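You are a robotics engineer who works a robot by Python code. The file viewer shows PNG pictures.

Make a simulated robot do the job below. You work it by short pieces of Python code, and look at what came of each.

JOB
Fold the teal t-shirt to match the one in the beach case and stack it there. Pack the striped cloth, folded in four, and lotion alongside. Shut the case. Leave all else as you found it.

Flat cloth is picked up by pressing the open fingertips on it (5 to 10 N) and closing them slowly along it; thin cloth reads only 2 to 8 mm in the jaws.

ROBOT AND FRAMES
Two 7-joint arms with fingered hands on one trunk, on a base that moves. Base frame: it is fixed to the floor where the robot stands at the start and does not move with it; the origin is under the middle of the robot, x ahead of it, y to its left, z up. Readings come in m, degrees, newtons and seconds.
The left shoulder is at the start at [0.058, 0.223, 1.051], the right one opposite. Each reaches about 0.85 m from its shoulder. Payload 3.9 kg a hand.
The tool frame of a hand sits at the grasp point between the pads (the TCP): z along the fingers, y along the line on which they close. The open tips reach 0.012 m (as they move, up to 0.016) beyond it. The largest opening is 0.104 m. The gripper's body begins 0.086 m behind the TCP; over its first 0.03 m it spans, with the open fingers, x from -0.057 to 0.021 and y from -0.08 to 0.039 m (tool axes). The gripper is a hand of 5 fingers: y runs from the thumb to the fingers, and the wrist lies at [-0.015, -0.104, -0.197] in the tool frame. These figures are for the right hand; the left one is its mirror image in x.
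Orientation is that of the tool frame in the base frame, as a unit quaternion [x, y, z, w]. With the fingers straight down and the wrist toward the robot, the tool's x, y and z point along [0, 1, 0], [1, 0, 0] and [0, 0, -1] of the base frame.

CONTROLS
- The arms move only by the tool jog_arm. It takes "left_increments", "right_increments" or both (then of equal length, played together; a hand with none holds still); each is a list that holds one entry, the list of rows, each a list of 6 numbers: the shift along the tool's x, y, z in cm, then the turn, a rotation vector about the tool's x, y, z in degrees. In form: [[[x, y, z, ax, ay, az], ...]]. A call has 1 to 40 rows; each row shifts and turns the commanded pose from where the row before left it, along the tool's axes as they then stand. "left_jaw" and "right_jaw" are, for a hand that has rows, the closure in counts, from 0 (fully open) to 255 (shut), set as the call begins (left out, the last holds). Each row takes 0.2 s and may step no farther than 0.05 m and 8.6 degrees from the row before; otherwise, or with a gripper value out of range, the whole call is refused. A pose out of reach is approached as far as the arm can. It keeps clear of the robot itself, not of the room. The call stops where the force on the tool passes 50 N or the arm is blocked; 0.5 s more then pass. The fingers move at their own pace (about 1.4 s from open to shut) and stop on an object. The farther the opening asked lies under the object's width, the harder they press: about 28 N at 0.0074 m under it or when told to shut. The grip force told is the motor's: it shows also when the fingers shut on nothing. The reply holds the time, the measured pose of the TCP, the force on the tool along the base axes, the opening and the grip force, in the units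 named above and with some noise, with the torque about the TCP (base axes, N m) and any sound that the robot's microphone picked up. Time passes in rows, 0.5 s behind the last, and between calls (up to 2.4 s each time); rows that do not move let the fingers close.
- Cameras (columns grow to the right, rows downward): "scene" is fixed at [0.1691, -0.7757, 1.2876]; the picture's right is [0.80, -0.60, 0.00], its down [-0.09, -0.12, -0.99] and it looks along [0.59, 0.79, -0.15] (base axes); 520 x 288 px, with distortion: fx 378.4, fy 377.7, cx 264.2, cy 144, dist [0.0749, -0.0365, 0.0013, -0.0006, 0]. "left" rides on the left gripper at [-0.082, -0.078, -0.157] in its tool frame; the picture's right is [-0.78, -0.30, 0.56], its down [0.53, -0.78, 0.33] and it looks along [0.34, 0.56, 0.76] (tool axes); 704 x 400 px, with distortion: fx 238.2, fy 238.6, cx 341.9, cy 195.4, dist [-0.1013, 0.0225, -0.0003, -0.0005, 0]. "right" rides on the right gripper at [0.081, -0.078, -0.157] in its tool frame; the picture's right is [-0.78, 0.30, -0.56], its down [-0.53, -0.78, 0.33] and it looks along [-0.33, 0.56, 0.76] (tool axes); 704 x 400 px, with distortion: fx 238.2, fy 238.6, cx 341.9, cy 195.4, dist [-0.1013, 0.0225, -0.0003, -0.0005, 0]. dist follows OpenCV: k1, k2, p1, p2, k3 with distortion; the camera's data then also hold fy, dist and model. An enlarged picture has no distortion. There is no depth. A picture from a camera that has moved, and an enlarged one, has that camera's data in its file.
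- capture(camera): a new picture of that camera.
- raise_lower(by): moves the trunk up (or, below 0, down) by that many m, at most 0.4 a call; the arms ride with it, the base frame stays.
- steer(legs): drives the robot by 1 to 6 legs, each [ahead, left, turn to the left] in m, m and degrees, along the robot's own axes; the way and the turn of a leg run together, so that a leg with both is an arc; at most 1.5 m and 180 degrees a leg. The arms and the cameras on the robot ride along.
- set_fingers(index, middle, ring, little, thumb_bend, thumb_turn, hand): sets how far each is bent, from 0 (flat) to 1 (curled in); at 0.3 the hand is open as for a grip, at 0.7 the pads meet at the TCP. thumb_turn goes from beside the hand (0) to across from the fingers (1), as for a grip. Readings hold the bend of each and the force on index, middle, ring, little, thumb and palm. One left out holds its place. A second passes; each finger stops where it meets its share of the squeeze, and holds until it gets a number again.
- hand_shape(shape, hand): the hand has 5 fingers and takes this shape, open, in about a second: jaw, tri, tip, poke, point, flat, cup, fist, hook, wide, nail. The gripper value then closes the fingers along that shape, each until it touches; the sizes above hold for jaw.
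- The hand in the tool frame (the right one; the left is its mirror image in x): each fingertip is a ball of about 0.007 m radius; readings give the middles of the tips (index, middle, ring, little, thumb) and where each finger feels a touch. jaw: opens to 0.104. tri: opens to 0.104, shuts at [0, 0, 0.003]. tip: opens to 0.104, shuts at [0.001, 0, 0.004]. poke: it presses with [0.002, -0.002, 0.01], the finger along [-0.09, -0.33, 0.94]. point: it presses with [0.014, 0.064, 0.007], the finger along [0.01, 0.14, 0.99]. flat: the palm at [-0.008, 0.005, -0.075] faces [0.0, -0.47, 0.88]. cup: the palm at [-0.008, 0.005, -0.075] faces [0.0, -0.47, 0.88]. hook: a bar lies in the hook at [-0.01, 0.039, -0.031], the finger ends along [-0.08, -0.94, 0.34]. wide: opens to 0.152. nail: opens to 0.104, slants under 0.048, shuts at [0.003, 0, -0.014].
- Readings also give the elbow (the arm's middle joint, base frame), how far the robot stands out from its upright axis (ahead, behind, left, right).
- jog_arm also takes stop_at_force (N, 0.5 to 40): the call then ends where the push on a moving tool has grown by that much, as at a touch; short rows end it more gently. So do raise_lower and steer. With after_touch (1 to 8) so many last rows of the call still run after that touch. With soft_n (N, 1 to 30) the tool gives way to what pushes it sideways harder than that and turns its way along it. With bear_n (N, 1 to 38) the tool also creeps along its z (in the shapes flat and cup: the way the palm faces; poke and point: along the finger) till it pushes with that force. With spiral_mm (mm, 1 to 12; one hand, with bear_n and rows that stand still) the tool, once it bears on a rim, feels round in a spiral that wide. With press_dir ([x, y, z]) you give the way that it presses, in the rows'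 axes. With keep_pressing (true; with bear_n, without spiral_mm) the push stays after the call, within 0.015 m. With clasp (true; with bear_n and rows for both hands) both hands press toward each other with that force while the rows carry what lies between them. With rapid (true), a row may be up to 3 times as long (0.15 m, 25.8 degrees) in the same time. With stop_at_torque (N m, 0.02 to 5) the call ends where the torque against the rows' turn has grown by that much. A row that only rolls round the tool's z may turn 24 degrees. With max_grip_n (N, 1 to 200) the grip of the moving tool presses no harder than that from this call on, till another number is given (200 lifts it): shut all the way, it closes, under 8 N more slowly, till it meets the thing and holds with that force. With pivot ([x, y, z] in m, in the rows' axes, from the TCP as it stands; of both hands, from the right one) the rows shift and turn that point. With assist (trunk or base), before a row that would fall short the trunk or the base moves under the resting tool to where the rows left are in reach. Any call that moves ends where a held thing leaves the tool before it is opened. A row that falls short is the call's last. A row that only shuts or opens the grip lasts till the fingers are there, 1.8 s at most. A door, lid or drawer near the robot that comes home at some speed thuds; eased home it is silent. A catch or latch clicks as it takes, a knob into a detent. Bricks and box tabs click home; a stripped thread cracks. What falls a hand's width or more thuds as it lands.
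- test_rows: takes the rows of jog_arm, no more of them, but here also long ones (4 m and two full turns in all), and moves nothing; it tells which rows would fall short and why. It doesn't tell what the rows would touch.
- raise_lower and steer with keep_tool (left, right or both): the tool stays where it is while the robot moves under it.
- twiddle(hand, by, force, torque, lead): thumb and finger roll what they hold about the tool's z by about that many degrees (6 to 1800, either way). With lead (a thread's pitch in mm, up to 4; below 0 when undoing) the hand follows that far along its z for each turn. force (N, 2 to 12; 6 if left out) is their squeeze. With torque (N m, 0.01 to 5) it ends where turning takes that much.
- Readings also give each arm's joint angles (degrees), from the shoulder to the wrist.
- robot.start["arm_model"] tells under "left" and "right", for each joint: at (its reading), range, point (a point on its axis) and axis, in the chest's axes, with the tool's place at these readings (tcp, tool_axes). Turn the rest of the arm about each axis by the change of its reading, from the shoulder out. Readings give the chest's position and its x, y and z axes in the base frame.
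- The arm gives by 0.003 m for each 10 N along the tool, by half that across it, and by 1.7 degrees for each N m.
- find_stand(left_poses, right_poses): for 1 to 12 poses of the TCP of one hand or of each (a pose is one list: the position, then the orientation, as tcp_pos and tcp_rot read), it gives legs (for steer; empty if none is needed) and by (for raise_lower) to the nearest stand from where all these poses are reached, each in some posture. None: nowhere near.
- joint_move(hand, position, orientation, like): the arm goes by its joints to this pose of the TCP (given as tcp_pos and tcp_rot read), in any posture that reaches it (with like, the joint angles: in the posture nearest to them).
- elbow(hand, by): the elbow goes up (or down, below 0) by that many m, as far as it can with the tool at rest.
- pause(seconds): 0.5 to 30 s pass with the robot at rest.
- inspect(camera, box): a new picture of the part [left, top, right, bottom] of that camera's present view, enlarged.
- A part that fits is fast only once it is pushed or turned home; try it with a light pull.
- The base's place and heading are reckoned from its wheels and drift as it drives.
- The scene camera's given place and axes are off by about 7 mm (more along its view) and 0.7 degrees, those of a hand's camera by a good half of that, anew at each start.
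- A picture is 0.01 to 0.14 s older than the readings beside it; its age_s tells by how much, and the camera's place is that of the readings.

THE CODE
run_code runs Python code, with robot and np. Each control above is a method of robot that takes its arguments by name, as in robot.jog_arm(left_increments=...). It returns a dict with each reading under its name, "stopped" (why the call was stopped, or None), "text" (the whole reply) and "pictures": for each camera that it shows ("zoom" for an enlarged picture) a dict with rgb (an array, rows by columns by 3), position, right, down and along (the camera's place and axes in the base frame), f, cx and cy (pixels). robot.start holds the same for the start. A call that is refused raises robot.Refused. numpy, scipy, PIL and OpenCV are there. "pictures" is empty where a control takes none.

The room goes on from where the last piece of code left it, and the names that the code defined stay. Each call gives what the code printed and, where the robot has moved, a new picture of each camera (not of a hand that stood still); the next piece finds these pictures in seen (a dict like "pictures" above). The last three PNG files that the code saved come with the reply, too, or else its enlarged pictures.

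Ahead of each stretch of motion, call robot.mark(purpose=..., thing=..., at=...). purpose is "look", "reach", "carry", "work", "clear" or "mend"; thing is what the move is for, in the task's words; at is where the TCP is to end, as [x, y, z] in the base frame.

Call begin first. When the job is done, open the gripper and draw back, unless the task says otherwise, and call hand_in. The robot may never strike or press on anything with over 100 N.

Request:
begin()

```text
The code runs in /workdir/runs/start0.
t: 0.0
left_tcp_pos: [0.5065, 0.0531, 1.1872]
left_tcp_rot: [0.707, 0.707, 0.0, -0.001]
left_force: [-0.1, 0.0, 0.9]
left_torque: [-0.02, 0.01, -0.02]
left_width: 0.1037
left_gripper_force: 0.0
left_shape: jaw
left_bend: [0.3, 0.3, 0.3, 0.3, 0.3, 0.97]
left_finger forces: [0.0, 0.0, 0.0, 0.0, 0.1, 0.0]
left_fingertips: [[-0.0065, 0.0577, 0.0035], [0.0106, 0.0594, 0.0046], [0.0277, 0.0601, 0.0006], [0.0434, 0.0576, -0.0186], [0.0005, -0.0588, 0.002]]
left_joint angles: [123.6, 15.4, -58.2, 81.3, 71.7, -115.2, 58.2]
left_elbow: [0.3477, 0.2932, 1.1913]
right_tcp_pos: [0.3767, -0.2213, 1.1889]
right_tcp_rot: [0.706, 0.708, 0.0, -0.001]
right_force: [0.4, 0.6, -0.2]
right_torque: [-0.02, 0.01, -0.04]
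right_width: 0.1038
right_gripper_force: 0.1
right_shape: jaw
right_bend: [0.3, 0.3, 0.3, 0.3, 0.3, 0.97]
right_finger forces: [0.1, 0.2, 0.0, 0.0, 0.0, 0.0]
right_fingertips: [[0.0064, 0.0576, 0.0031], [-0.011, 0.059, 0.0042], [-0.0281, 0.0595, 0.0004], [-0.0432, 0.0572, -0.0184], [0.0, -0.0586, 0.0023]]
right_joint angles: [11.6, 136.8, 43.8, 108.9, -55.1, 77.4, -134.3]
right_elbow: [0.0629, -0.4378, 1.2985]
trunk travel left (down, up): [-0.175, 0.216]
robot x, y, heading: [0.0032, -0.0005, -0.1]
stands out: [0.583, 0.424, 0.371, 0.518]
chest position: [0.0193, -0.0014, 1.0563]
chest axes: [[0.9858, 0.0002, -0.1677], [0.0, 1.0, 0.0009], [0.1677, -0.0009, 0.9858]]
at 0 s; pictures: scene, right, left
```

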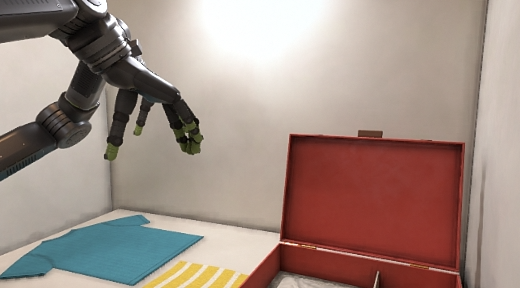

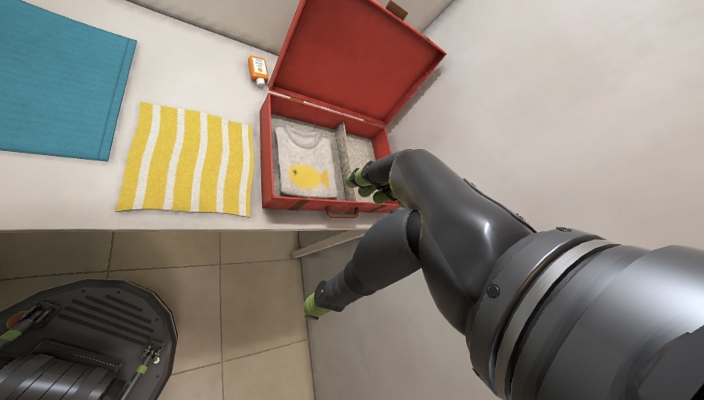

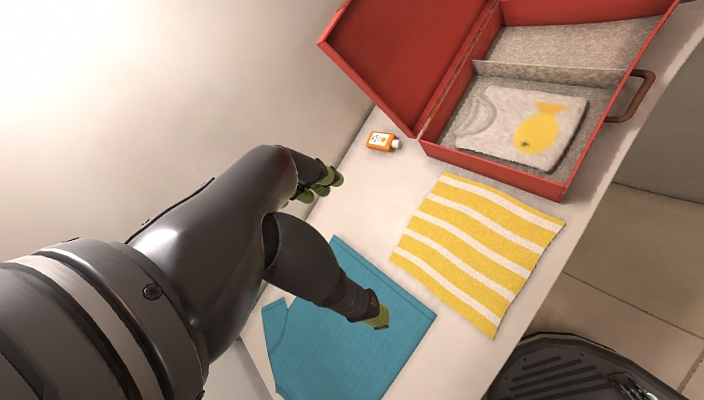

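```python
import numpy as np, cv2, json
from PIL import Image
S=robot.start
print(S.keys())
for k,v in S['pictures'].items():
    print(k,{a:(b if a!='rgb' else b.shape) for a,b in v.items()})
print(S['arm_model'])
for k,v in S['pictures'].items():
    Image.fromarray(v['rgb']).resize((v['rgb'].shape[1]*2,v['rgb'].shape[0]*2),Image.LANCZOS).save(k+'0.png')
```

```text
dict_keys(['stopped', 'text', 't', 'left_tcp_pos', 'left_tcp_rot', 'left_force', 'left_torque', 'left_width', 'left_gripper_force', 'left_shape', 'left_bend', 'left_finger forces', 'left_fingertips', 'left_joint angles', 'left_elbow', 'right_tcp_pos', 'right_tcp_rot', 'right_force', 'right_torque', 'right_width', 'right_gripper_force', 'right_shape', 'right_bend', 'right_finger forces', 'right_fingertips', 'right_joint angles', 'right_elbow', 'trunk travel left (down, up)', 'robot x, y, heading', 'stands out', 'chest position', 'chest axes', 'pictures', 'arm_model'])
scene {'position': array([ 0.1691, -0.7757,  1.2876]), 'right': array([ 0.8005, -0.5994,  0.    ]), 'down': array([-0.0898, -0.1199, -0.9887]), 'along': array([ 0.5926,  0.7914, -0.1498]), 'f': 378.4, 'cx': 264.2, 'cy': 144.0, 'fy': 377.7, 'dist': array([ 0.0749, -0.0365,  0.0013, -0.0006,  0.    ]), 'model': 'radial', 'age_s': 0.134, 'rgb': (288, 520, 3)}
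right {'position': array([ 0.2994, -0.1396,  1.3474]), 'right': array([ 0.2985, -0.7762,  0.5554]), 'down': array([-0.7764, -0.5359, -0.3317]), 'along': array([ 0.5551, -0.3322, -0.7626]), 'f': 238.2, 'cx': 341.9, 'cy': 195.4, 'fy': 238.6, 'dist': array([-0.1013,  0.0225, -0.0003, -0.0005,  0.    ]), 'model': 'radial', 'age_s': 0.137, 'rgb': (400, 704, 3)}
left {'position': array([ 0.4309, -0.0287,  1.3432]), 'right': array([-0.2963, -0.7768, -0.5557]), 'down': array([-0.7775,  0.534 , -0.3321]), 'along': array([ 0.5547,  0.3336, -0.7622]), 'f': 238.2, 'cx': 341.9, 'cy': 195.4, 'fy': 238.6, 'dist': array([-0.1013,  0.0225, -0.0003, -0.0005,  0.    ]), 'model': 'radial', 'age_s': 0.127, 'rgb': (400, 704, 3)}
{'left': {'at': [123.58, 15.44, -58.16, 81.29, 71.69, -115.17, 58.22], 'range': [[-66.0, 170.0], [-23.0, 147.0], [-147.0, 147.0], [2.0, 144.0], [-164.0, 164.0], [-115.0, 115.0], [-172.0, 172.0]], 'point': [[0.0387, 0.1545, 0.0003], [0.0387, 0.224, 0.0003], [0.1176, 0.2502, 0.0527], [0.2995, 0.2949, 0.1864], [0.3175, 0.2283, 0.2572], [0.3214, 0.0703, 0.3887], [0.3613, 0.0703, 0.3509]], 'axis': [[-0.0002, -1.0, 0.0009], [-0.554, 0.0008, 0.8325], [-0.8025, -0.2665, -0.5338], [0.5875, -0.5091, -0.629], [-0.0187, 0.7686, -0.6395], [-0.5835, -0.5278, -0.6172], [-0.7269, 0.0005, 0.6868]], 'slides': [False, False, False, False, False, False, False], 'tcp': [0.4573, 0.0551, 0.2117], 'tool_axes': [[-0.0005, 1.0, -0.0013], [0.9859, 0.0007, 0.1672], [0.1672, -0.0011, -0.9859]]}, 'right': {'at': [11.62, 136.82, 43.81, 108.91, -55.1, 77.42, -134.28], 'range': [[-66.0, 170.0], [-23.0, 147.0], [-147.0, 147.0], [2.0, 144.0], [-164.0, 164.0], [-115.0, 115.0], [-172.0, 172.0]], 'point': [[0.0387, -0.1526, 0.0006], [0.0386, -0.2221, 0.0007], [0.0241, -0.2893, 0.0709], [0.0025, -0.436, 0.247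], [0.0642, -0.3779, 0.2979], [0.1928, -0.2341, 0.3688], [0.2328, -0.234, 0.331]], 'axis': [[-0.0002, -1.0, 0.0009], [-0.9793, 0.0, -0.2025], [-0.1478, -0.6836, 0.7147], [-0.7779, 0.5266, 0.3429], [0.6257, 0.6996, 0.345], [-0.4928, 0.6974, -0.5203], [0.7264, 0.0005, -0.6873]], 'slides': [False, False, False, False, False, False, False], 'tcp': [0.3287, -0.219, 0.1917], 'tool_axes': [[-0.001, 1.0, -0.0004], [0.986, 0.0011, 0.1665], [0.1665, -0.0002, -0.986]]}}
at 0 s; pictures: scene0.png, right0.png, left0.png
```

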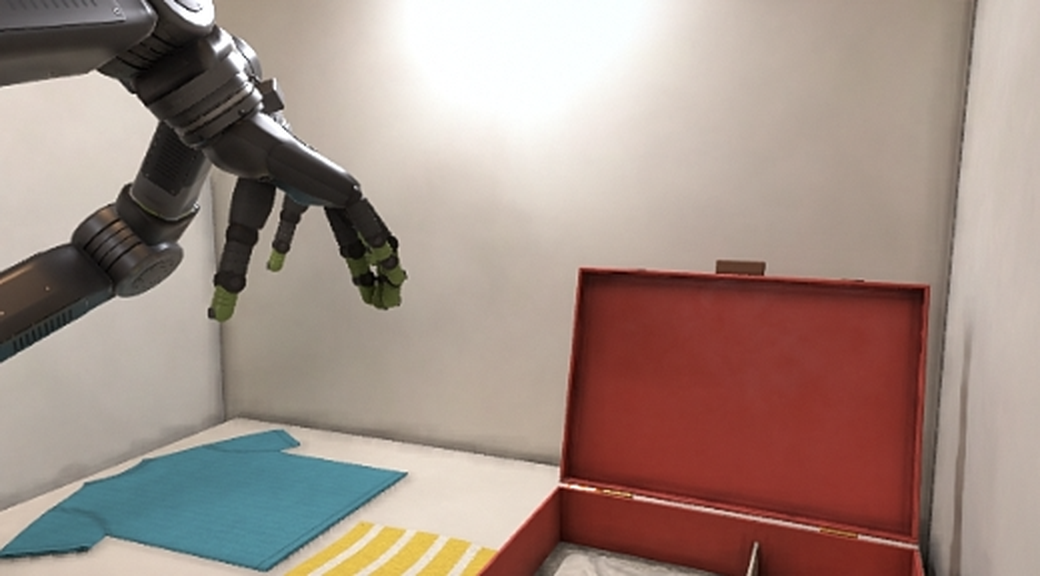

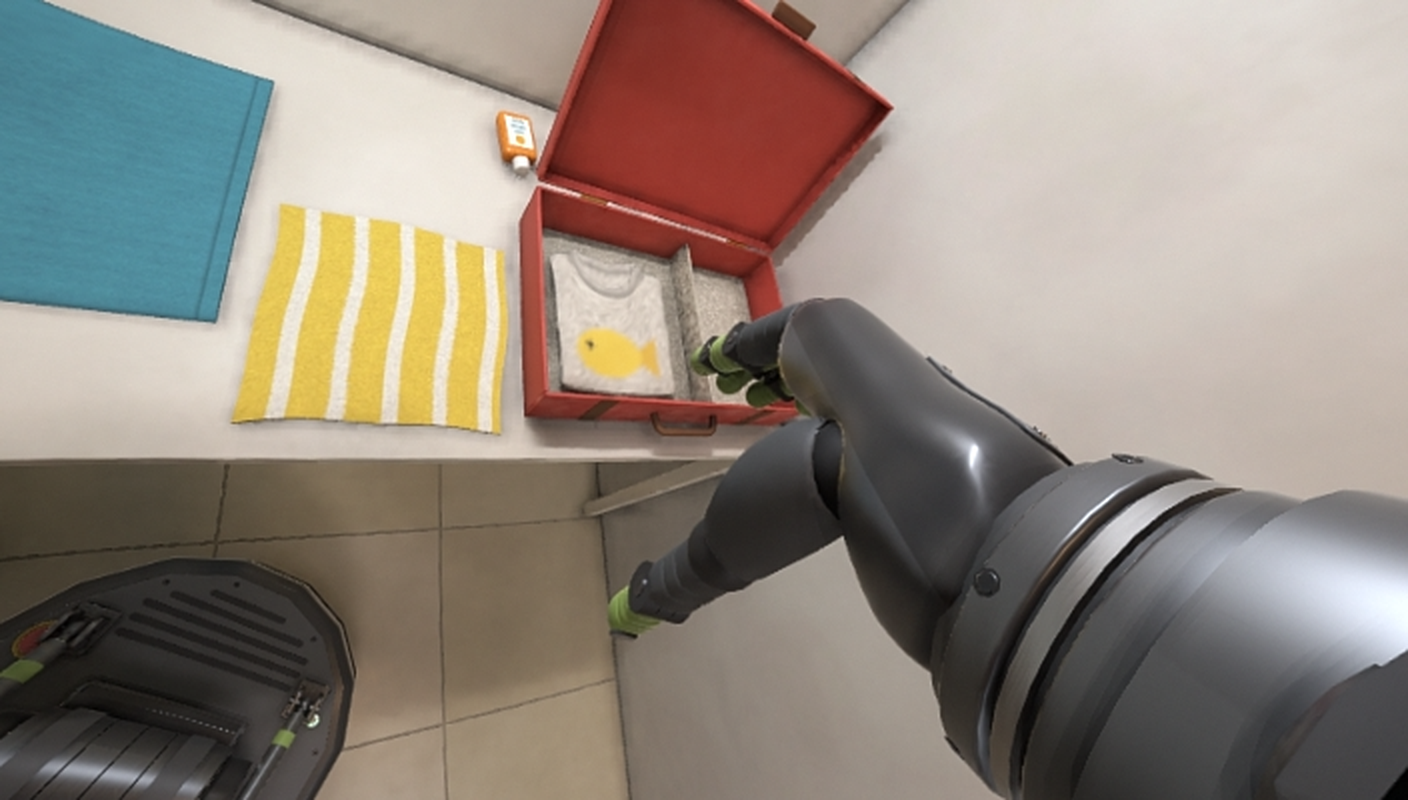

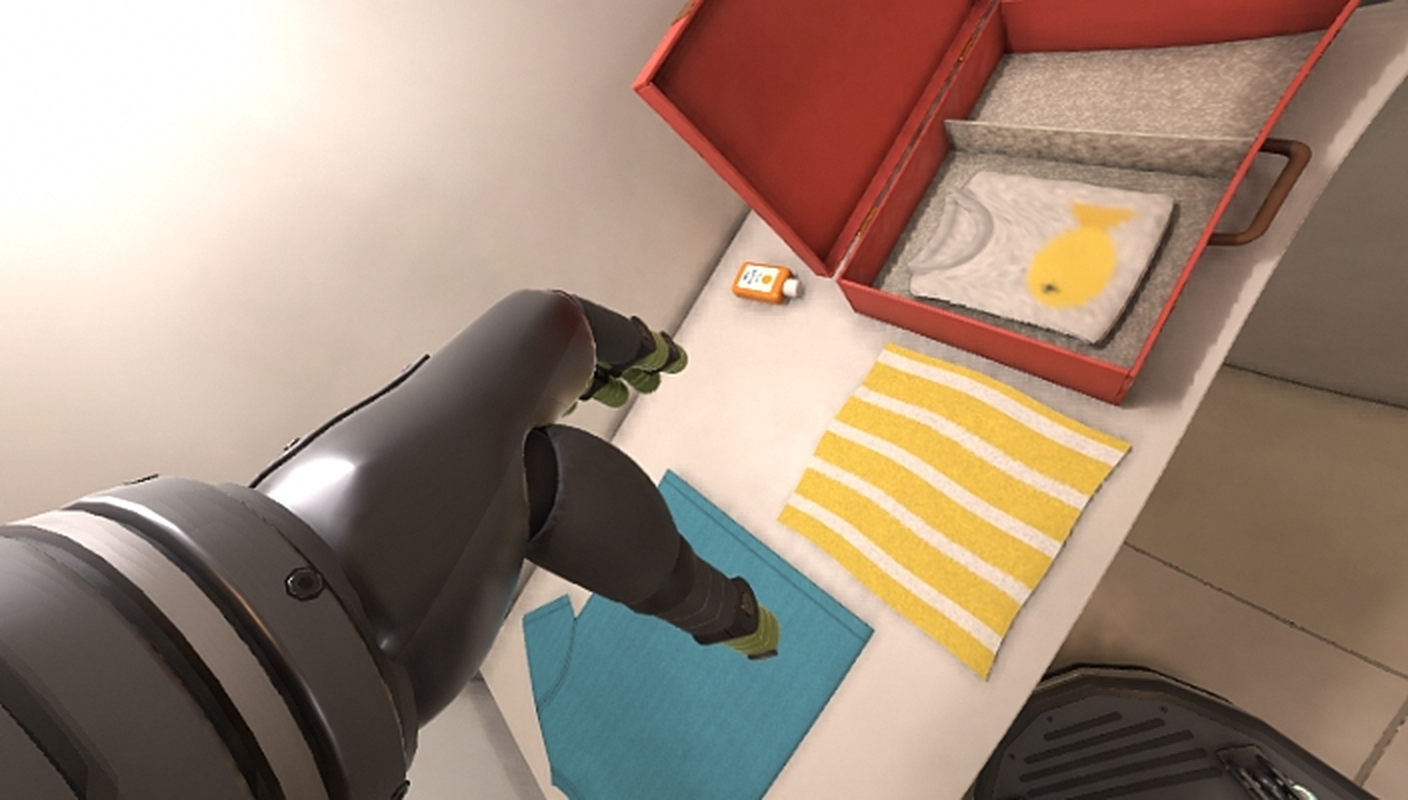

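```python
from scipy.spatial.transform import Rotation as Rot
def Kd(c):
    fy=c.get('fy',c['f']) or c['f']
    K=np.array([[c['f'],0,c['cx']],[0,fy,c['cy']],[0,0,1.]])
    d=np.array(c['dist'],float) if c.get('dist') is not None else np.zeros(5)
    return K,d
def Rc(c): return np.array([c['right'],c['down'],c['along']])
def ray(c,uv):
    K,d=Kd(c)
    p=cv2.undistortPointsIter(np.array([[uv]],float),K,d,None,None,(3,100,1e-9))[0,0]
    v=Rc(c).T@np.array([p[0],p[1],1]); return np.array(c['position']),v/np.linalg.norm(v)
def onz(c,uv,z):
    o,v=ray(c,uv); return o+v*(z-o[2])/v[2]
def proj(c,P):
    P=np.atleast_2d(P); K,d=Kd(c)
    q=(P-np.array(c['position']))@Rc(c).T
    x=q[:,0]/q[:,2]; y=q[:,1]/q[:,2]; r2=x*x+y*y
    k=1+d[0]*r2+d[1]*r2**2+d[4]*r2**3
    xd=x*k+2*d[2]*x*y+d[3]*(r2+2*x*x); yd=y*k+d[2]*(r2+2*y*y)+2*d[3]*x*y
    uv=np.c_[K[0,0]*xd+K[0,2],K[1,1]*yd+K[1,2]]
    uv[(q[:,2]<0.01)|(r2>6)]=-1e4
    return uv
def tri(*obs):
    A=np.zeros((3,3));b=np.zeros(3);rs=[]
    for c,uv in obs:
        o,v=ray(c,uv);M=np.eye(3)-np.outer(v,v);A+=M;b+=M@o;rs.append((o,M))
    P=np.linalg.solve(A,b)
    return P.round(4),[round(float(np.linalg.norm(M@(P-o))),4) for o,M in rs]
def ortho(c,z,xr=(0.25,1.15),yr=(-0.8,0.9),res=0.001,grid=0.1,name=None):
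    xs=np.arange(xr[1],xr[0],-res); ys=np.arange(yr[1],yr[0],-res)
    Y,X=np.meshgrid(ys,xs)
    uv=proj(c,np.c_[X.ravel(),Y.ravel(),np.full(X.size,z)]).astype(np.float32)
    im=cv2.remap(c['rgb'],uv[:,0].reshape(X.shape),uv[:,1].reshape(X.shape),cv2.INTER_CUBIC)
    im=np.ascontiguousarray(im)
    if grid:
        ov=im.copy()
        for x in np.arange(np.ceil(xr[0]/grid)*grid,xr[1],grid):
            r=int(round((xr[1]-x)/res)); cv2.line(ov,(0,r),(im.shape[1],r),(0,0,0),1); cv2.putText(im,'%.2f'%x,(2,r-2),0,0.45,(255,0,255),1);cv2.putText(ov,'%.2f'%x,(2,r-2),0,0.45,(255,0,255),1)
        for y in np.arange(np.ceil(yr[0]/grid)*grid,yr[1],grid):
            r=int(round((yr[1]-y)/res)); cv2.line(ov,(r,0),(r,im.shape[0]),(0,0,0),1); cv2.putText(im,'%.2f'%y,(r+2,12),0,0.45,(255,0,255),1);cv2.putText(ov,'%.2f'%y,(r+2,12),0,0.45,(255,0,255),1)
        im=cv2.addWeighted(im,0.7,ov,0.3,0)
    if name: Image.fromarray(im).save(name)
    return im
P0=S['pictures'];sc,R0,L0=P0['scene'],P0['right'],P0['left']
h=lambda u,v:((u-0.5)/2,(v-0.5)/2)
print('hem far',tri((sc,h(407,472)),(R0,h(274,81)),(L0,h(668,469))))
print('hem near',tri((sc,h(266,571)),(R0,h(216,322)),(L0,h(874,631))))
print('cloth FL',tri((sc,h(360,522)),(R0,h(281,204)),(L0,h(779,519))))
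print('cloth NL',tri((R0,h(232,422)),(L0,h(988,680))))
print('cloth NR',tri((R0,h(501,434)),(L0,h(1132,448))))
print('cloth FR',tri((R0,h(504,251)),(L0,h(887,343))))
print('lid TL',tri((sc,h(581,268)),(L0,h(636,88))))
print('lid TR',tri((sc,h(930,286)),(R0,h(893,107))))
print('case BL top',tri((sc,h(559,486)),(R0,h(539,186)),(L0,h(838,279))))
print('case BR top',tri((sc,h(918,549)),(R0,h(771,256))))
print('case FL top',tri((R0,h(546,393)),(L0,h(1133,374))))
print('case FL bot',tri((R0,h(525,414)),(L0,h(1120,404))))
print('lotion cap',tri((R0,h(521,166)),(L0,h(795,288))))
print('divider back top',tri((sc,h(755,543)),(R0,h(687,243)),(L0,h(946,121))))
```

```text
hem far (array([0.713 , 0.2625, 0.8192]), [0.0077, 0.0047, 0.0051])
hem near (array([0.4402, 0.1024, 0.8142]), [0.0065, 0.0052, 0.0017])
cloth FL (array([0.5815, 0.1466, 0.8184]), [0.008, 0.004, 0.0042])
cloth NL (array([0.372 , 0.0262, 0.8285]), [0.0011, 0.0011])
cloth NR (array([ 0.4883, -0.1784,  0.8256]), [0.0017, 0.0017])
cloth FR (array([ 0.7069, -0.061 ,  0.8155]), [0.0004, 0.0004])
lid TL (array([ 0.8348, -0.0056,  1.1636]), [0.002, 0.002])
lid TR (array([ 1.0409, -0.362 ,  1.1614]), [0.0, 0.0])
case BL top (array([ 0.7631, -0.0535,  0.8908]), [0.0048, 0.0013, 0.0035])
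case BR top (array([ 0.9756, -0.4007,  0.8862]), [0.0019, 0.0019])
case FL top (array([ 0.5251, -0.1918,  0.8986]), [0.0005, 0.0005])
case FL bot (array([ 0.522 , -0.1911,  0.8327]), [0.0008, 0.0008])
lotion cap (array([ 0.8444, -0.0061,  0.824 ]), [0.0013, 0.0013])
divider back top (array([ 0.8846, -0.264 ,  0.8654]), [0.0053, 0.0024, 0.0035])
at 0 s; pictures: none, as the robot has not moved
```

```python
a=ortho(R0,0.82,xr=(0.0,1.2),yr=(-0.7,0.9),res=0.0015)
b=ortho(L0,0.82,xr=(0.0,1.2),yr=(-0.7,0.9),res=0.0015)
c=ortho(sc,0.82,xr=(0.0,1.2),yr=(-0.7,0.9),res=0.0015)
Image.fromarray(a).save('a.png');Image.fromarray(b).save('b.png');Image.fromarray(c).save('c.png')
```

```text
at 0 s; pictures: a.png, b.png, c.png
```

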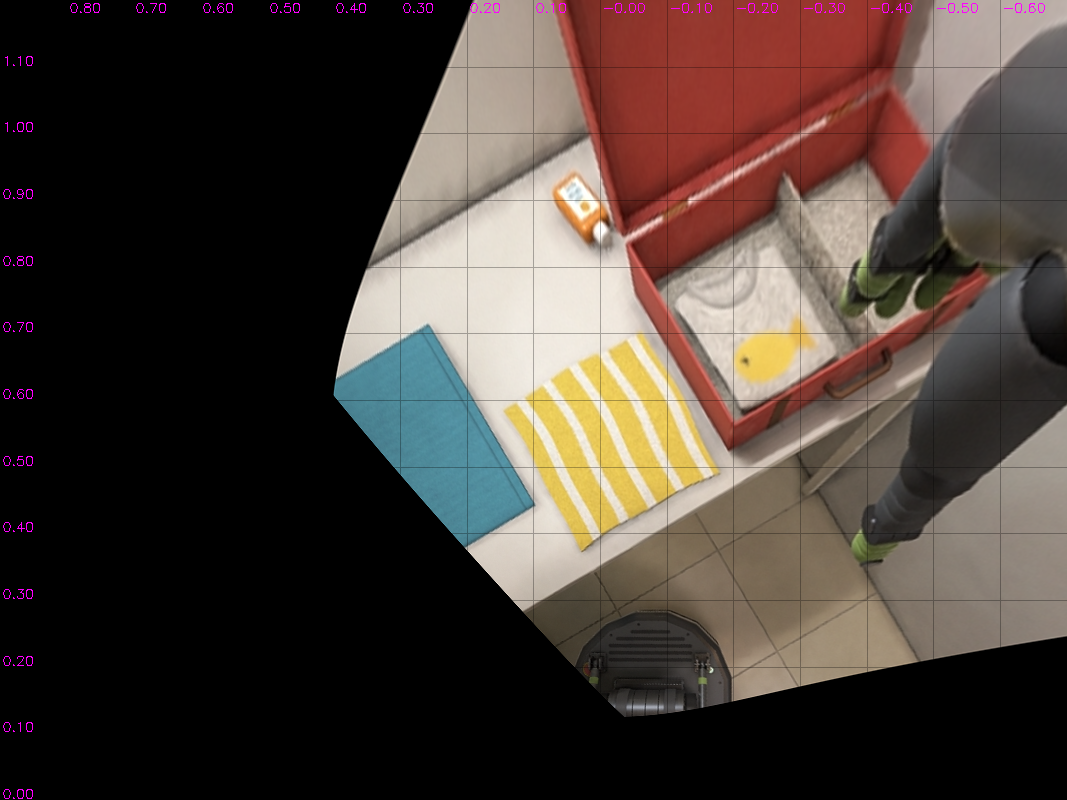

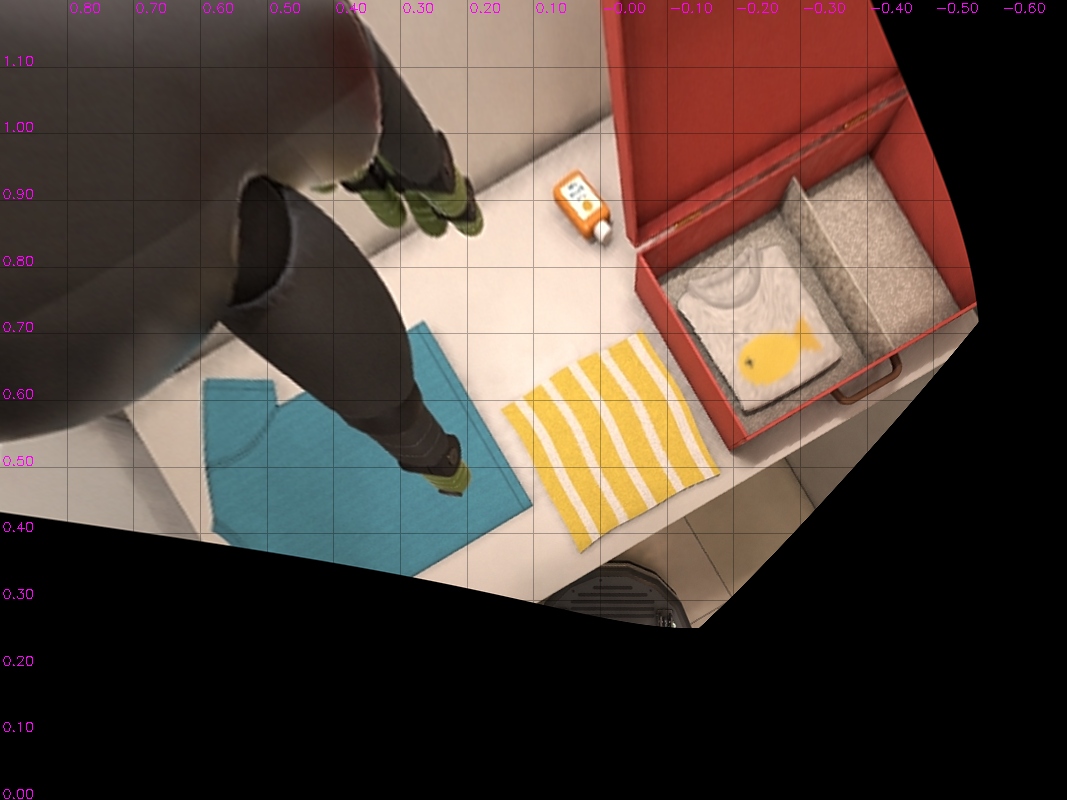

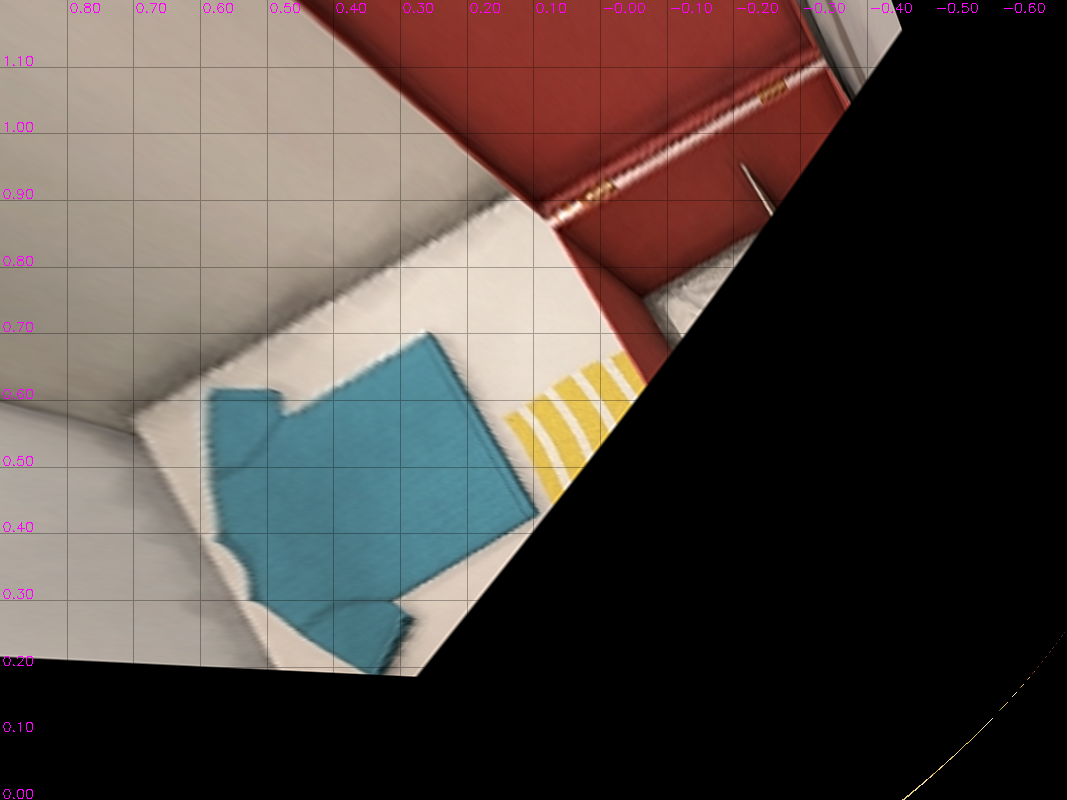

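```python
z1=robot.inspect(camera='left',box=[430,50,620,200])['pictures']['zoom']
z2=robot.inspect(camera='right',box=[250,90,410,230])['pictures']['zoom']
z3=robot.inspect(camera='scene',box=[0,190,220,288])['pictures']['zoom']
for z in (z1,z2,z3): print({a:(b if a!='rgb' else b.shape) for a,b in z.items()})
```

```text
{'position': array([ 0.4309, -0.0287,  1.3432]), 'right': array([-0.2963, -0.7768, -0.5557]), 'down': array([-0.7775,  0.534 , -0.3321]), 'along': array([ 0.5547,  0.3336, -0.7622]), 'f': 559.0, 'cx': -122.1, 'cy': 384.4, 'age_s': 0.127, 'rgb': (397, 704, 3)}
{'position': array([ 0.2994, -0.1396,  1.3474]), 'right': array([ 0.2985, -0.7762,  0.5554]), 'down': array([-0.7764, -0.5359, -0.3317]), 'along': array([ 0.5551, -0.3322, -0.7626]), 'f': 656.5, 'cx': 386.4, 'cy': 299.8, 'age_s': 0.137, 'rgb': (397, 704, 3)}
{'position': array([ 0.1691, -0.7757,  1.2876]), 'right': array([ 0.8005, -0.5994,  0.    ]), 'down': array([-0.0898, -0.1199, -0.9887]), 'along': array([ 0.5926,  0.7914, -0.1498]), 'f': 923.0, 'cx': 626.3, 'cy': -60.6, 'age_s': 0.134, 'rgb': (289, 520, 3)}
at 0 s; pictures: 002_zoom.png, 003_zoom.png, 004_zoom.png
```

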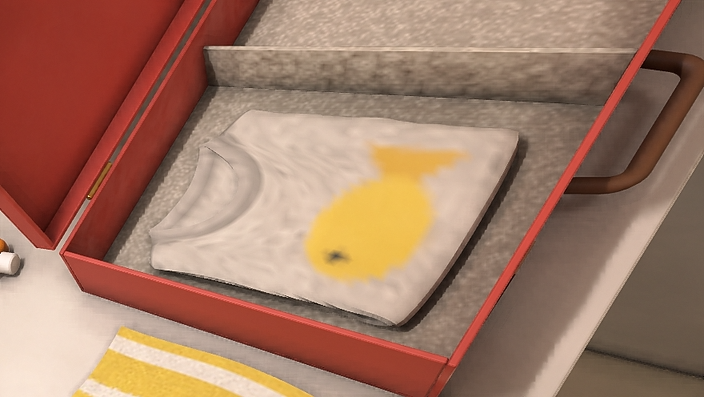

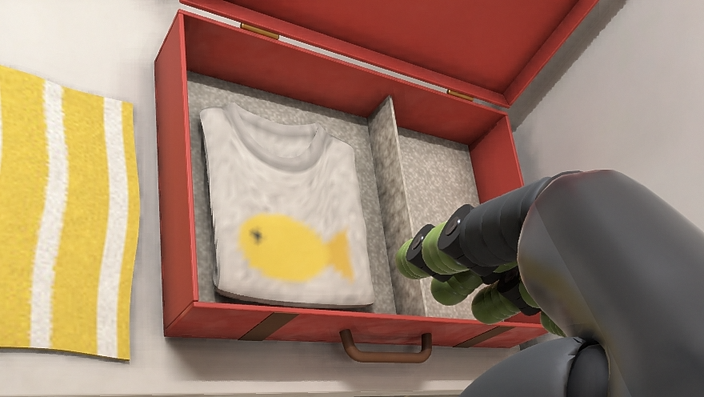

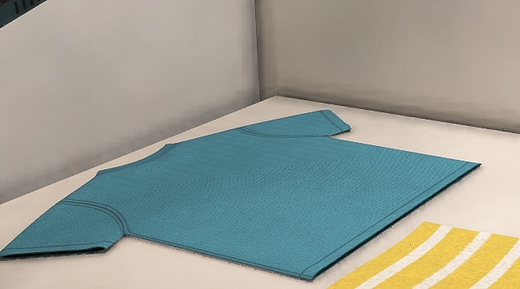

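```python
TH=np.radians(30.0)
U=np.array([np.cos(TH),np.sin(TH),0]);V=np.array([-np.sin(TH),np.cos(TH),0]);Z=np.array([0,0,1.])
RT=np.c_[U,V,Z]
def W(u,v=None,z=None):
    p=np.array(u,float) if v is None else np.array([u,v,z],float)
    return p@RT.T
def T(P): return (np.array(P)@RT).round(4)
def orthoT(c,z,xr=(0.25,1.05),yr=(-0.95,0.4),res=0.001,grid=0.05,name=None):
    c2=dict(c)
    for k in('position','right','down','along'): c2[k]=np.array(c[k])@RT
    return ortho(c2,z,xr,yr,res,grid,name)
orthoT(R0,0.82,name='a.png');orthoT(L0,0.82,name='b.png');orthoT(sc,0.82,name='c.png');
```

```text
at 0 s; pictures: a.png, b.png, c.png
```

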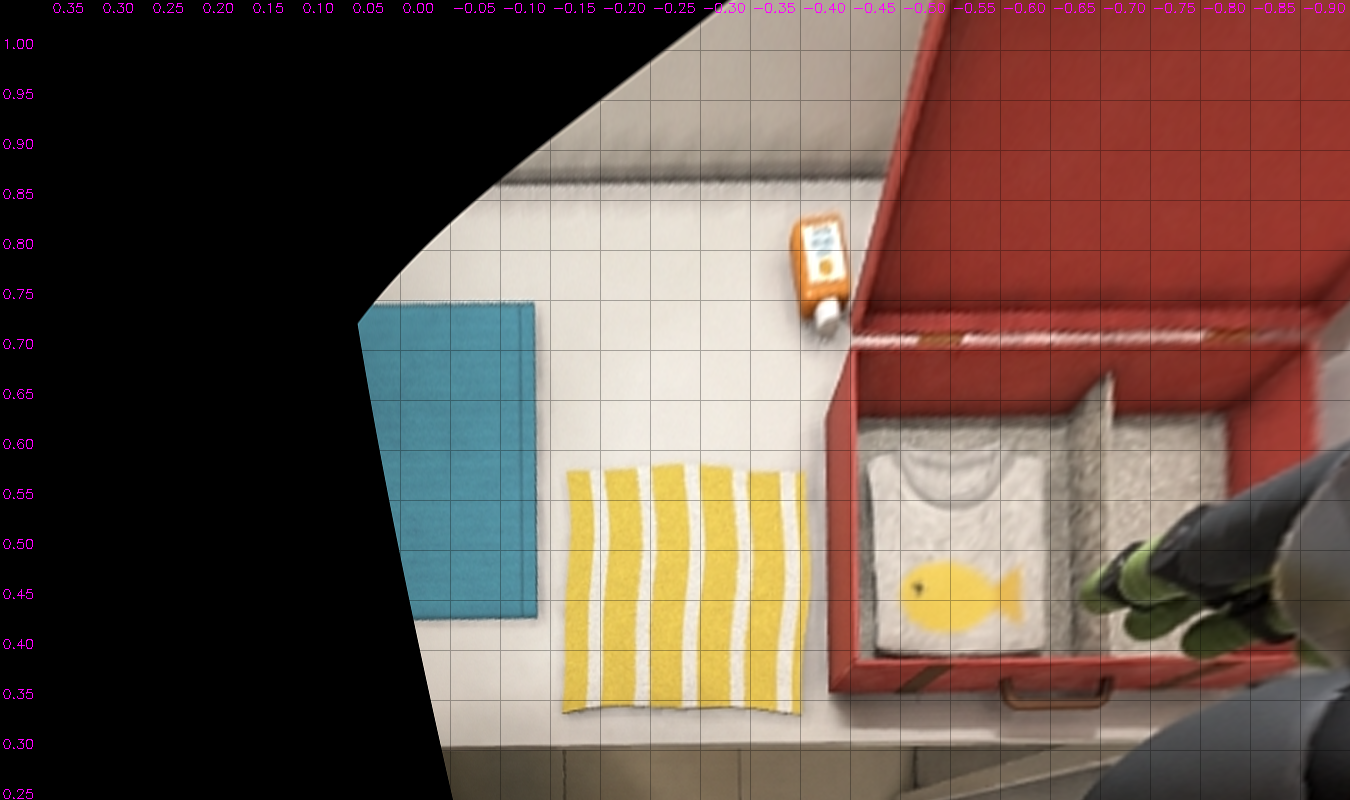

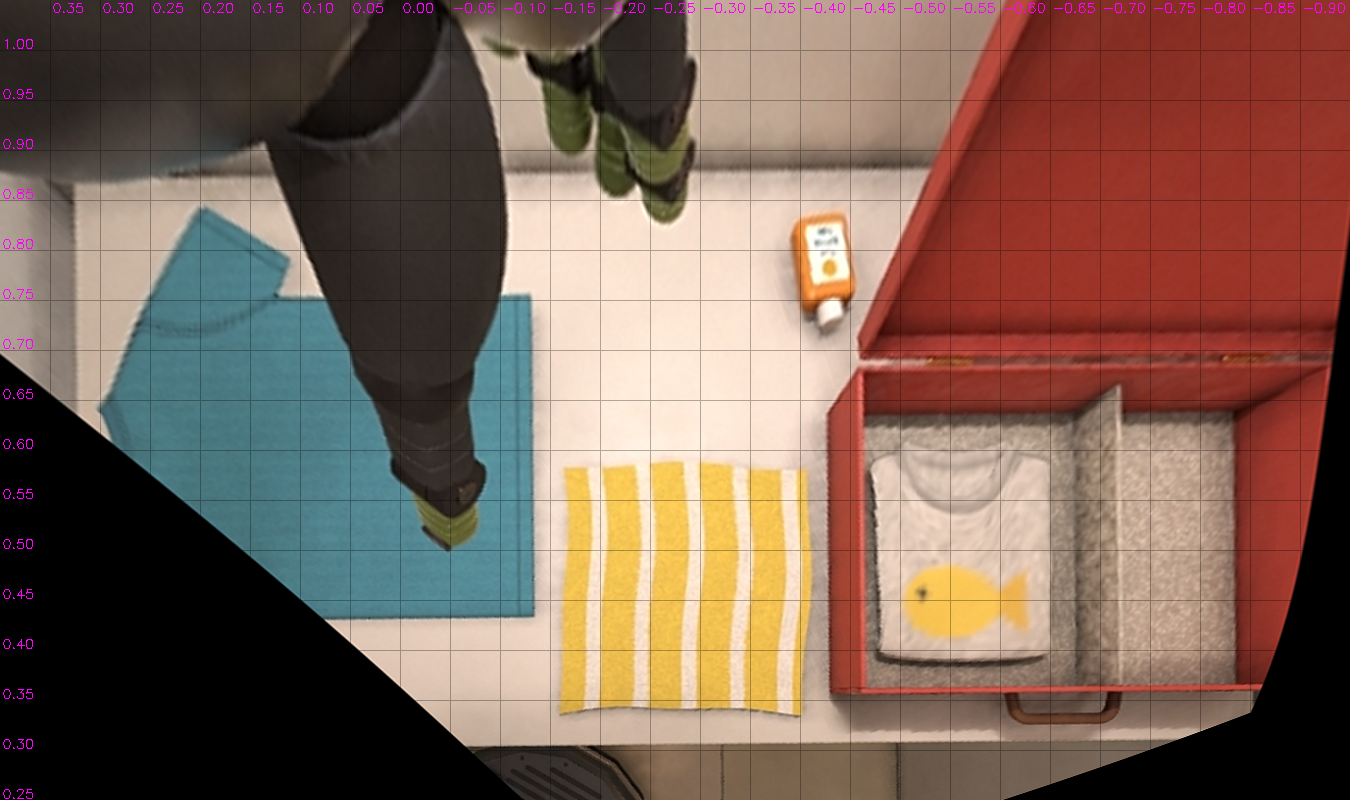

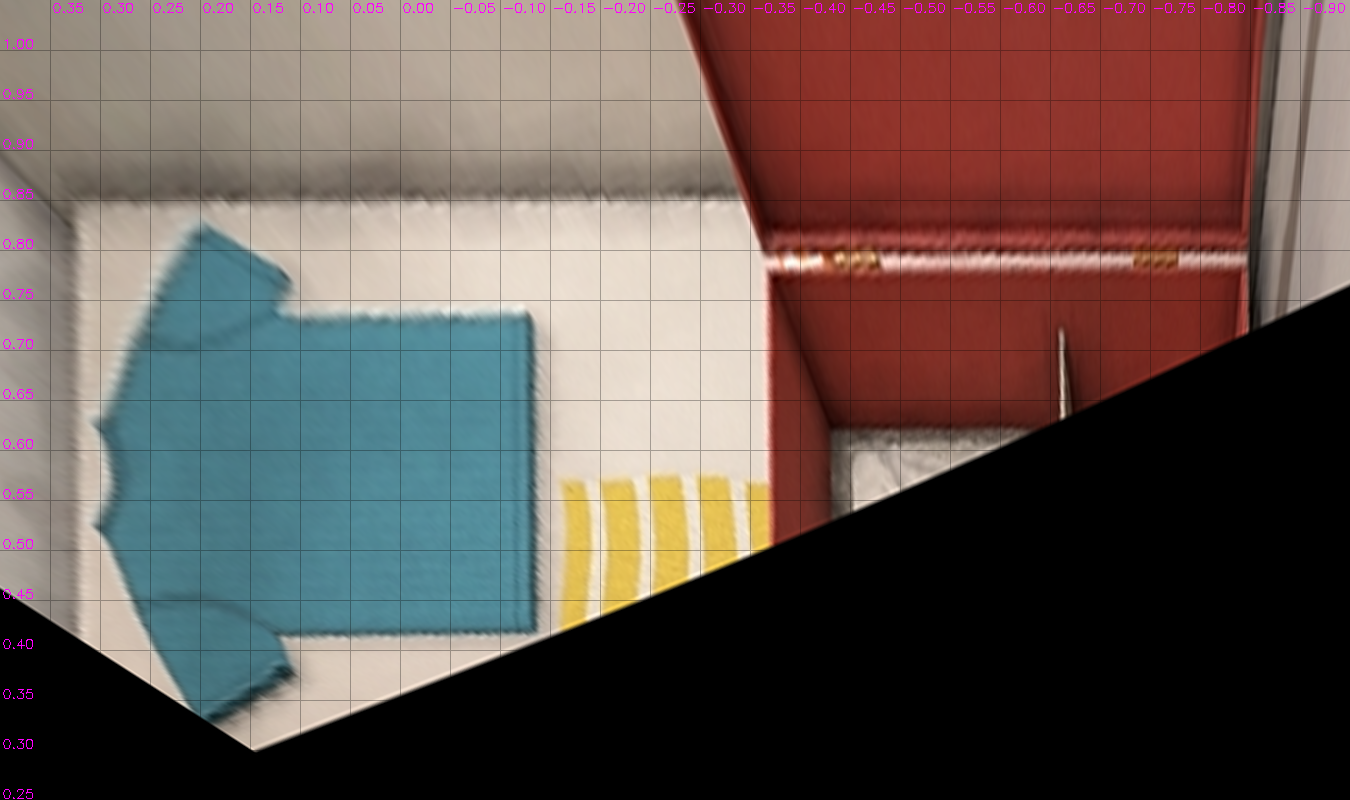

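```python
for uv in [(598,470),(603,520),(614,680),(622,790)]: print('right wall floor',T(onz(R0,h(*uv),0)))
for uv in [(1228,366),(1300,385),(1400,407)]: print('right wall floor L',T(onz(L0,h(*uv),0)))
def hdir(c,uv):
    o,v=ray(c,uv); o=T(o);v=T(v); return o[:2],(v[1]/v[0])
for uv in [(975,5),(960,150),(935,420)]: print('scene right corner',hdir(sc,h(*uv)))
for uv in [(910,2),(850,62)]: print('R right corner',hdir(R0,h(*uv)))
for uv in [(215,200),(222,350),(224,415)]: print('scene left corner',hdir(sc,h(*uv)))
z4=robot.inspect(camera='left',box=[200,290,330,400])['pictures']['zoom']
z5=robot.inspect(camera='left',box=[340,110,430,170])['pictures']['zoom']
z6=robot.inspect(camera='scene',box=[270,115,490,288])['pictures']['zoom']
```

```text
right wall floor [ 0.4567 -0.8985  0.    ]
right wall floor [ 0.3041 -0.9016  0.    ]
right wall floor [-0.1389 -0.8918  0.    ]
right wall floor [-0.4156 -0.8844  0.    ]
right wall floor L [ 0.2168 -0.8959  0.    ]
right wall floor L [ 0.1107 -0.8969  0.    ]
right wall floor L [ 0.0014 -0.8999  0.    ]
scene right corner (array([-0.2414, -0.7563]), np.float64(-0.09963250306247448))
scene right corner (array([-0.2414, -0.7563]), np.float64(-0.09860287466076993))
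scene right corner (array([-0.2414, -0.7563]), np.float64(-0.09623430962343096))
R right corner (array([ 0.1895, -0.2706]), np.float64(-0.8516949152542374))
R right corner (array([ 0.1895, -0.2706]), np.float64(-0.851340373679935))
scene left corner (array([-0.2414, -0.7563]), np.float64(1.0113846591717661))
scene left corner (array([-0.2414, -0.7563]), np.float64(1.0166350503429156))
scene left corner (array([-0.2414, -0.7563]), np.float64(1.0204355608591886))
at 0 s; pictures: 005_zoom.png, 006_zoom.png, 007_zoom.png
```

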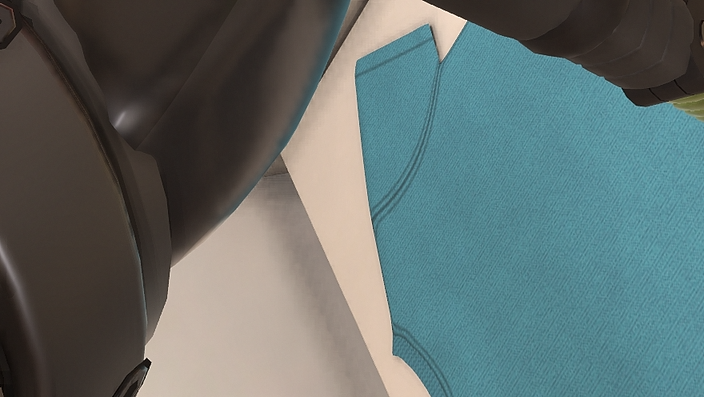

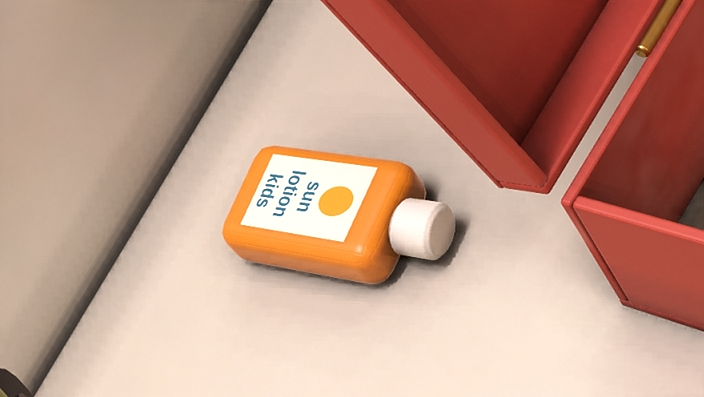

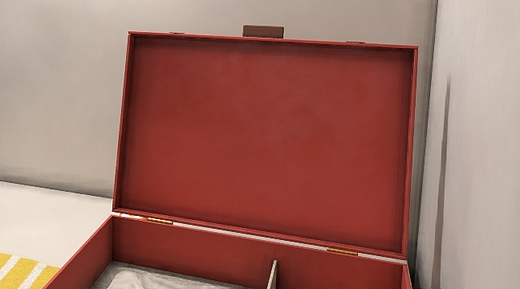

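```python
AM=S['arm_model']
def chest(r):
    return np.array(r['chest position']),np.array(r['chest axes']).T
def fk(hand,q,ch):
    m=AM[hand];R=np.eye(3);t=np.zeros(3);pts=[];axs=[]
    for i in range(7):
        a=np.array(m['axis'][i]);a=a/np.linalg.norm(a);p=np.array(m['point'][i])
        pts.append(R@p+t);axs.append(R@a)
        Ri=Rot.from_rotvec(a*np.radians(q[i]-m['at'][i])).as_matrix()
        t=R@(p-Ri@p)+t;R=R@Ri
    tcp=R@np.array(m['tcp'])+t;Rt=R@np.array(m['tool_axes']).T
    cp,cR=ch
    return cp+cR@tcp,cR@Rt,np.array(pts)@cR.T+cp,np.array(axs)@cR.T
for hd in('left','right'):
    p,R,pts,ax=fk(hd,S[hd+'_joint angles'],chest(S));print(p,pts[3],S[hd+'_elbow'],np.linalg.norm(pts[3]-pts[1]),np.linalg.norm(pts[5]-pts[3]))
    p,R,pts,ax=fk(hd,[0]*7,(np.zeros(3),np.eye(3)));print(p.round(3),R.round(2),pts.round(3),ax.round(2),sep='\n')
RD=np.array([[0,1,0],[1,0,0],[0,0,-1.]]).T
def ori(yaw=0,pitch=0,roll=0):
    # table frame: yaw about z (left +), pitch>0 swings the fingers forward (toward tool +y), roll about tool y
    return RT@Rot.from_euler('z',yaw,degrees=True).as_matrix()@Rot.from_euler('y',-pitch,degrees=True).as_matrix()@Rot.from_euler('x',roll,degrees=True).as_matrix()@RD
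def pose(p,R): return list(map(float,W(p)))+list(map(float,Rot.from_matrix(R).as_quat()))
r=robot.find_stand(left_poses=[pose([0.38,0.18,0.83],ori()),pose([0.81,0.18,0.83],ori())],right_poses=[pose([0.45,-0.11,0.83],ori()),pose([0.73,-0.11,0.83],ori())]);print(r)
r=robot.test_rows(left_increments=[[[10,0,30,0,0,-30]]]);print(r)
```

```text
[0.50541158 0.05338851 1.18821891] [0.34580923 0.29316144 1.19020301] [0.3477, 0.2932, 1.1913] 0.3281317460687229 0.3030638747732046
[ 0.004  0.208 -0.85 ]
[[ 0.   0.8 -0.6]
 [ 1.  -0.  -0. ]
 [-0.  -0.6 -0.8]]
[[ 0.039  0.154  0.   ]
 [ 0.039  0.224  0.   ]
 [ 0.039  0.224 -0.098]
 [ 0.059  0.224 -0.327]
 [ 0.039  0.224 -0.424]
 [ 0.039  0.224 -0.63 ]
 [ 0.039  0.223 -0.685]]
[[-0. -1.  0.]
 [ 1. -0.  0.]
 [-0.  0.  1.]
 [-0. -1.  0.]
 [-0.  0.  1.]
 [-0. -1.  0.]
 [-0.  0.  1.]]
[ 0.37561574 -0.22056194  1.18989069] [ 0.0632783  -0.43771031  1.29890261] [0.0629, -0.4378, 1.2985] 0.3282036768492186 0.30300542136547737
[ 0.004 -0.208 -0.85 ]
[[ 0.   0.8 -0.6]
 [ 1.  -0.  -0. ]
 [-0.  -0.6 -0.8]]
[[ 0.039 -0.153  0.001]
 [ 0.039 -0.222  0.001]
 [ 0.039 -0.222 -0.098]
 [ 0.059 -0.222 -0.327]
 [ 0.039 -0.222 -0.424]
 [ 0.039 -0.223 -0.629]
 [ 0.039 -0.223 -0.684]]
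[[-0. -1.  0.]
 [-1.  0. -0.]
 [ 0. -0. -1.]
 [-0. -1.  0.]
 [ 0. -0. -1.]
 [-0. -1.  0.]
 [ 0. -0. -1.]]
{'stopped': None, 'text': 'legs: [[0.225, 0.15, 0.0]]\nby: 0.2', 'legs': [[0.225, 0.15, 0.0]], 'by': 0.2, 'pictures': {}}
{'stopped': None, 'text': 'every row is in reach\nleft fingertips at the last pose, as now bent (base frame): [[0.559, 0.178, 0.886], [0.551, 0.193, 0.885], [0.544, 0.208, 0.889], [0.533, 0.22, 0.908], [0.455, 0.124, 0.887]]', 'every row is in reach': '', 'left fingertips at the last pose, as now bent (base frame)': [[0.559, 0.178, 0.886], [0.551, 0.193, 0.885], [0.544, 0.208, 0.889], [0.533, 0.22, 0.908], [0.455, 0.124, 0.887]], 'pictures': {}}
at 0 s; pictures: scene
```

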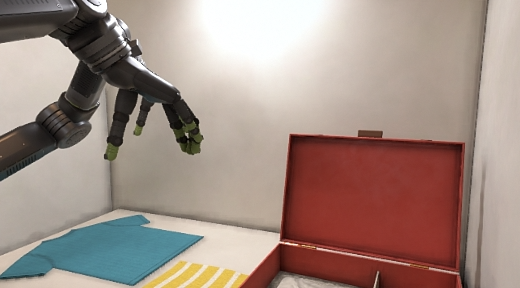

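```python
z=robot.inspect(camera='right',box=[0,220,320,400])['pictures']['zoom']
z=robot.inspect(camera='left',box=[470,250,704,400])['pictures']['zoom']
ortho(R0,0.25,xr=(-0.3,0.7),yr=(-0.6,0.4),res=0.0015,name='a.png');
Image.fromarray(z['rgb']).save('b.png')
Image.fromarray(robot.inspect(camera='right',box=[0,220,320,400])['pictures']['zoom']['rgb']).save('c.png')
```

```text
at 0 s; pictures: a.png, b.png, c.png
```

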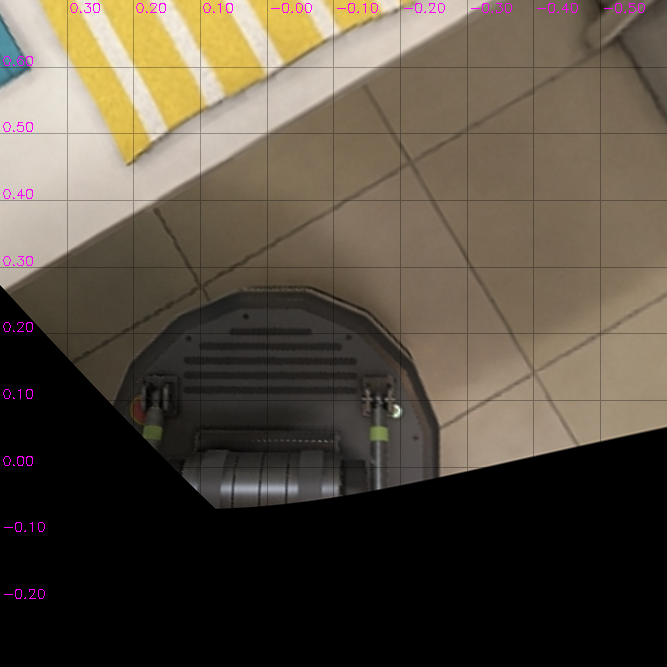

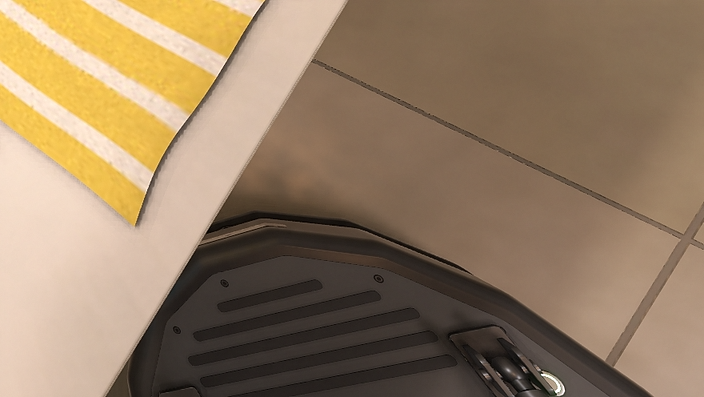

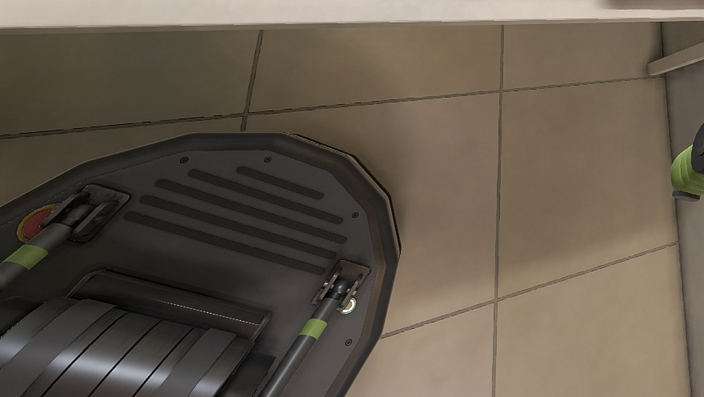

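```python
z=robot.inspect(camera='left',box=[500,120,600,185])['pictures']['zoom']
z=robot.inspect(camera='scene',box=[0,240,90,288])['pictures']['zoom']
z=robot.inspect(camera='right',box=[105,160,265,225])['pictures']['zoom']
```

```text
at 0 s; pictures: 014_zoom.png, 015_zoom.png, 016_zoom.png
```

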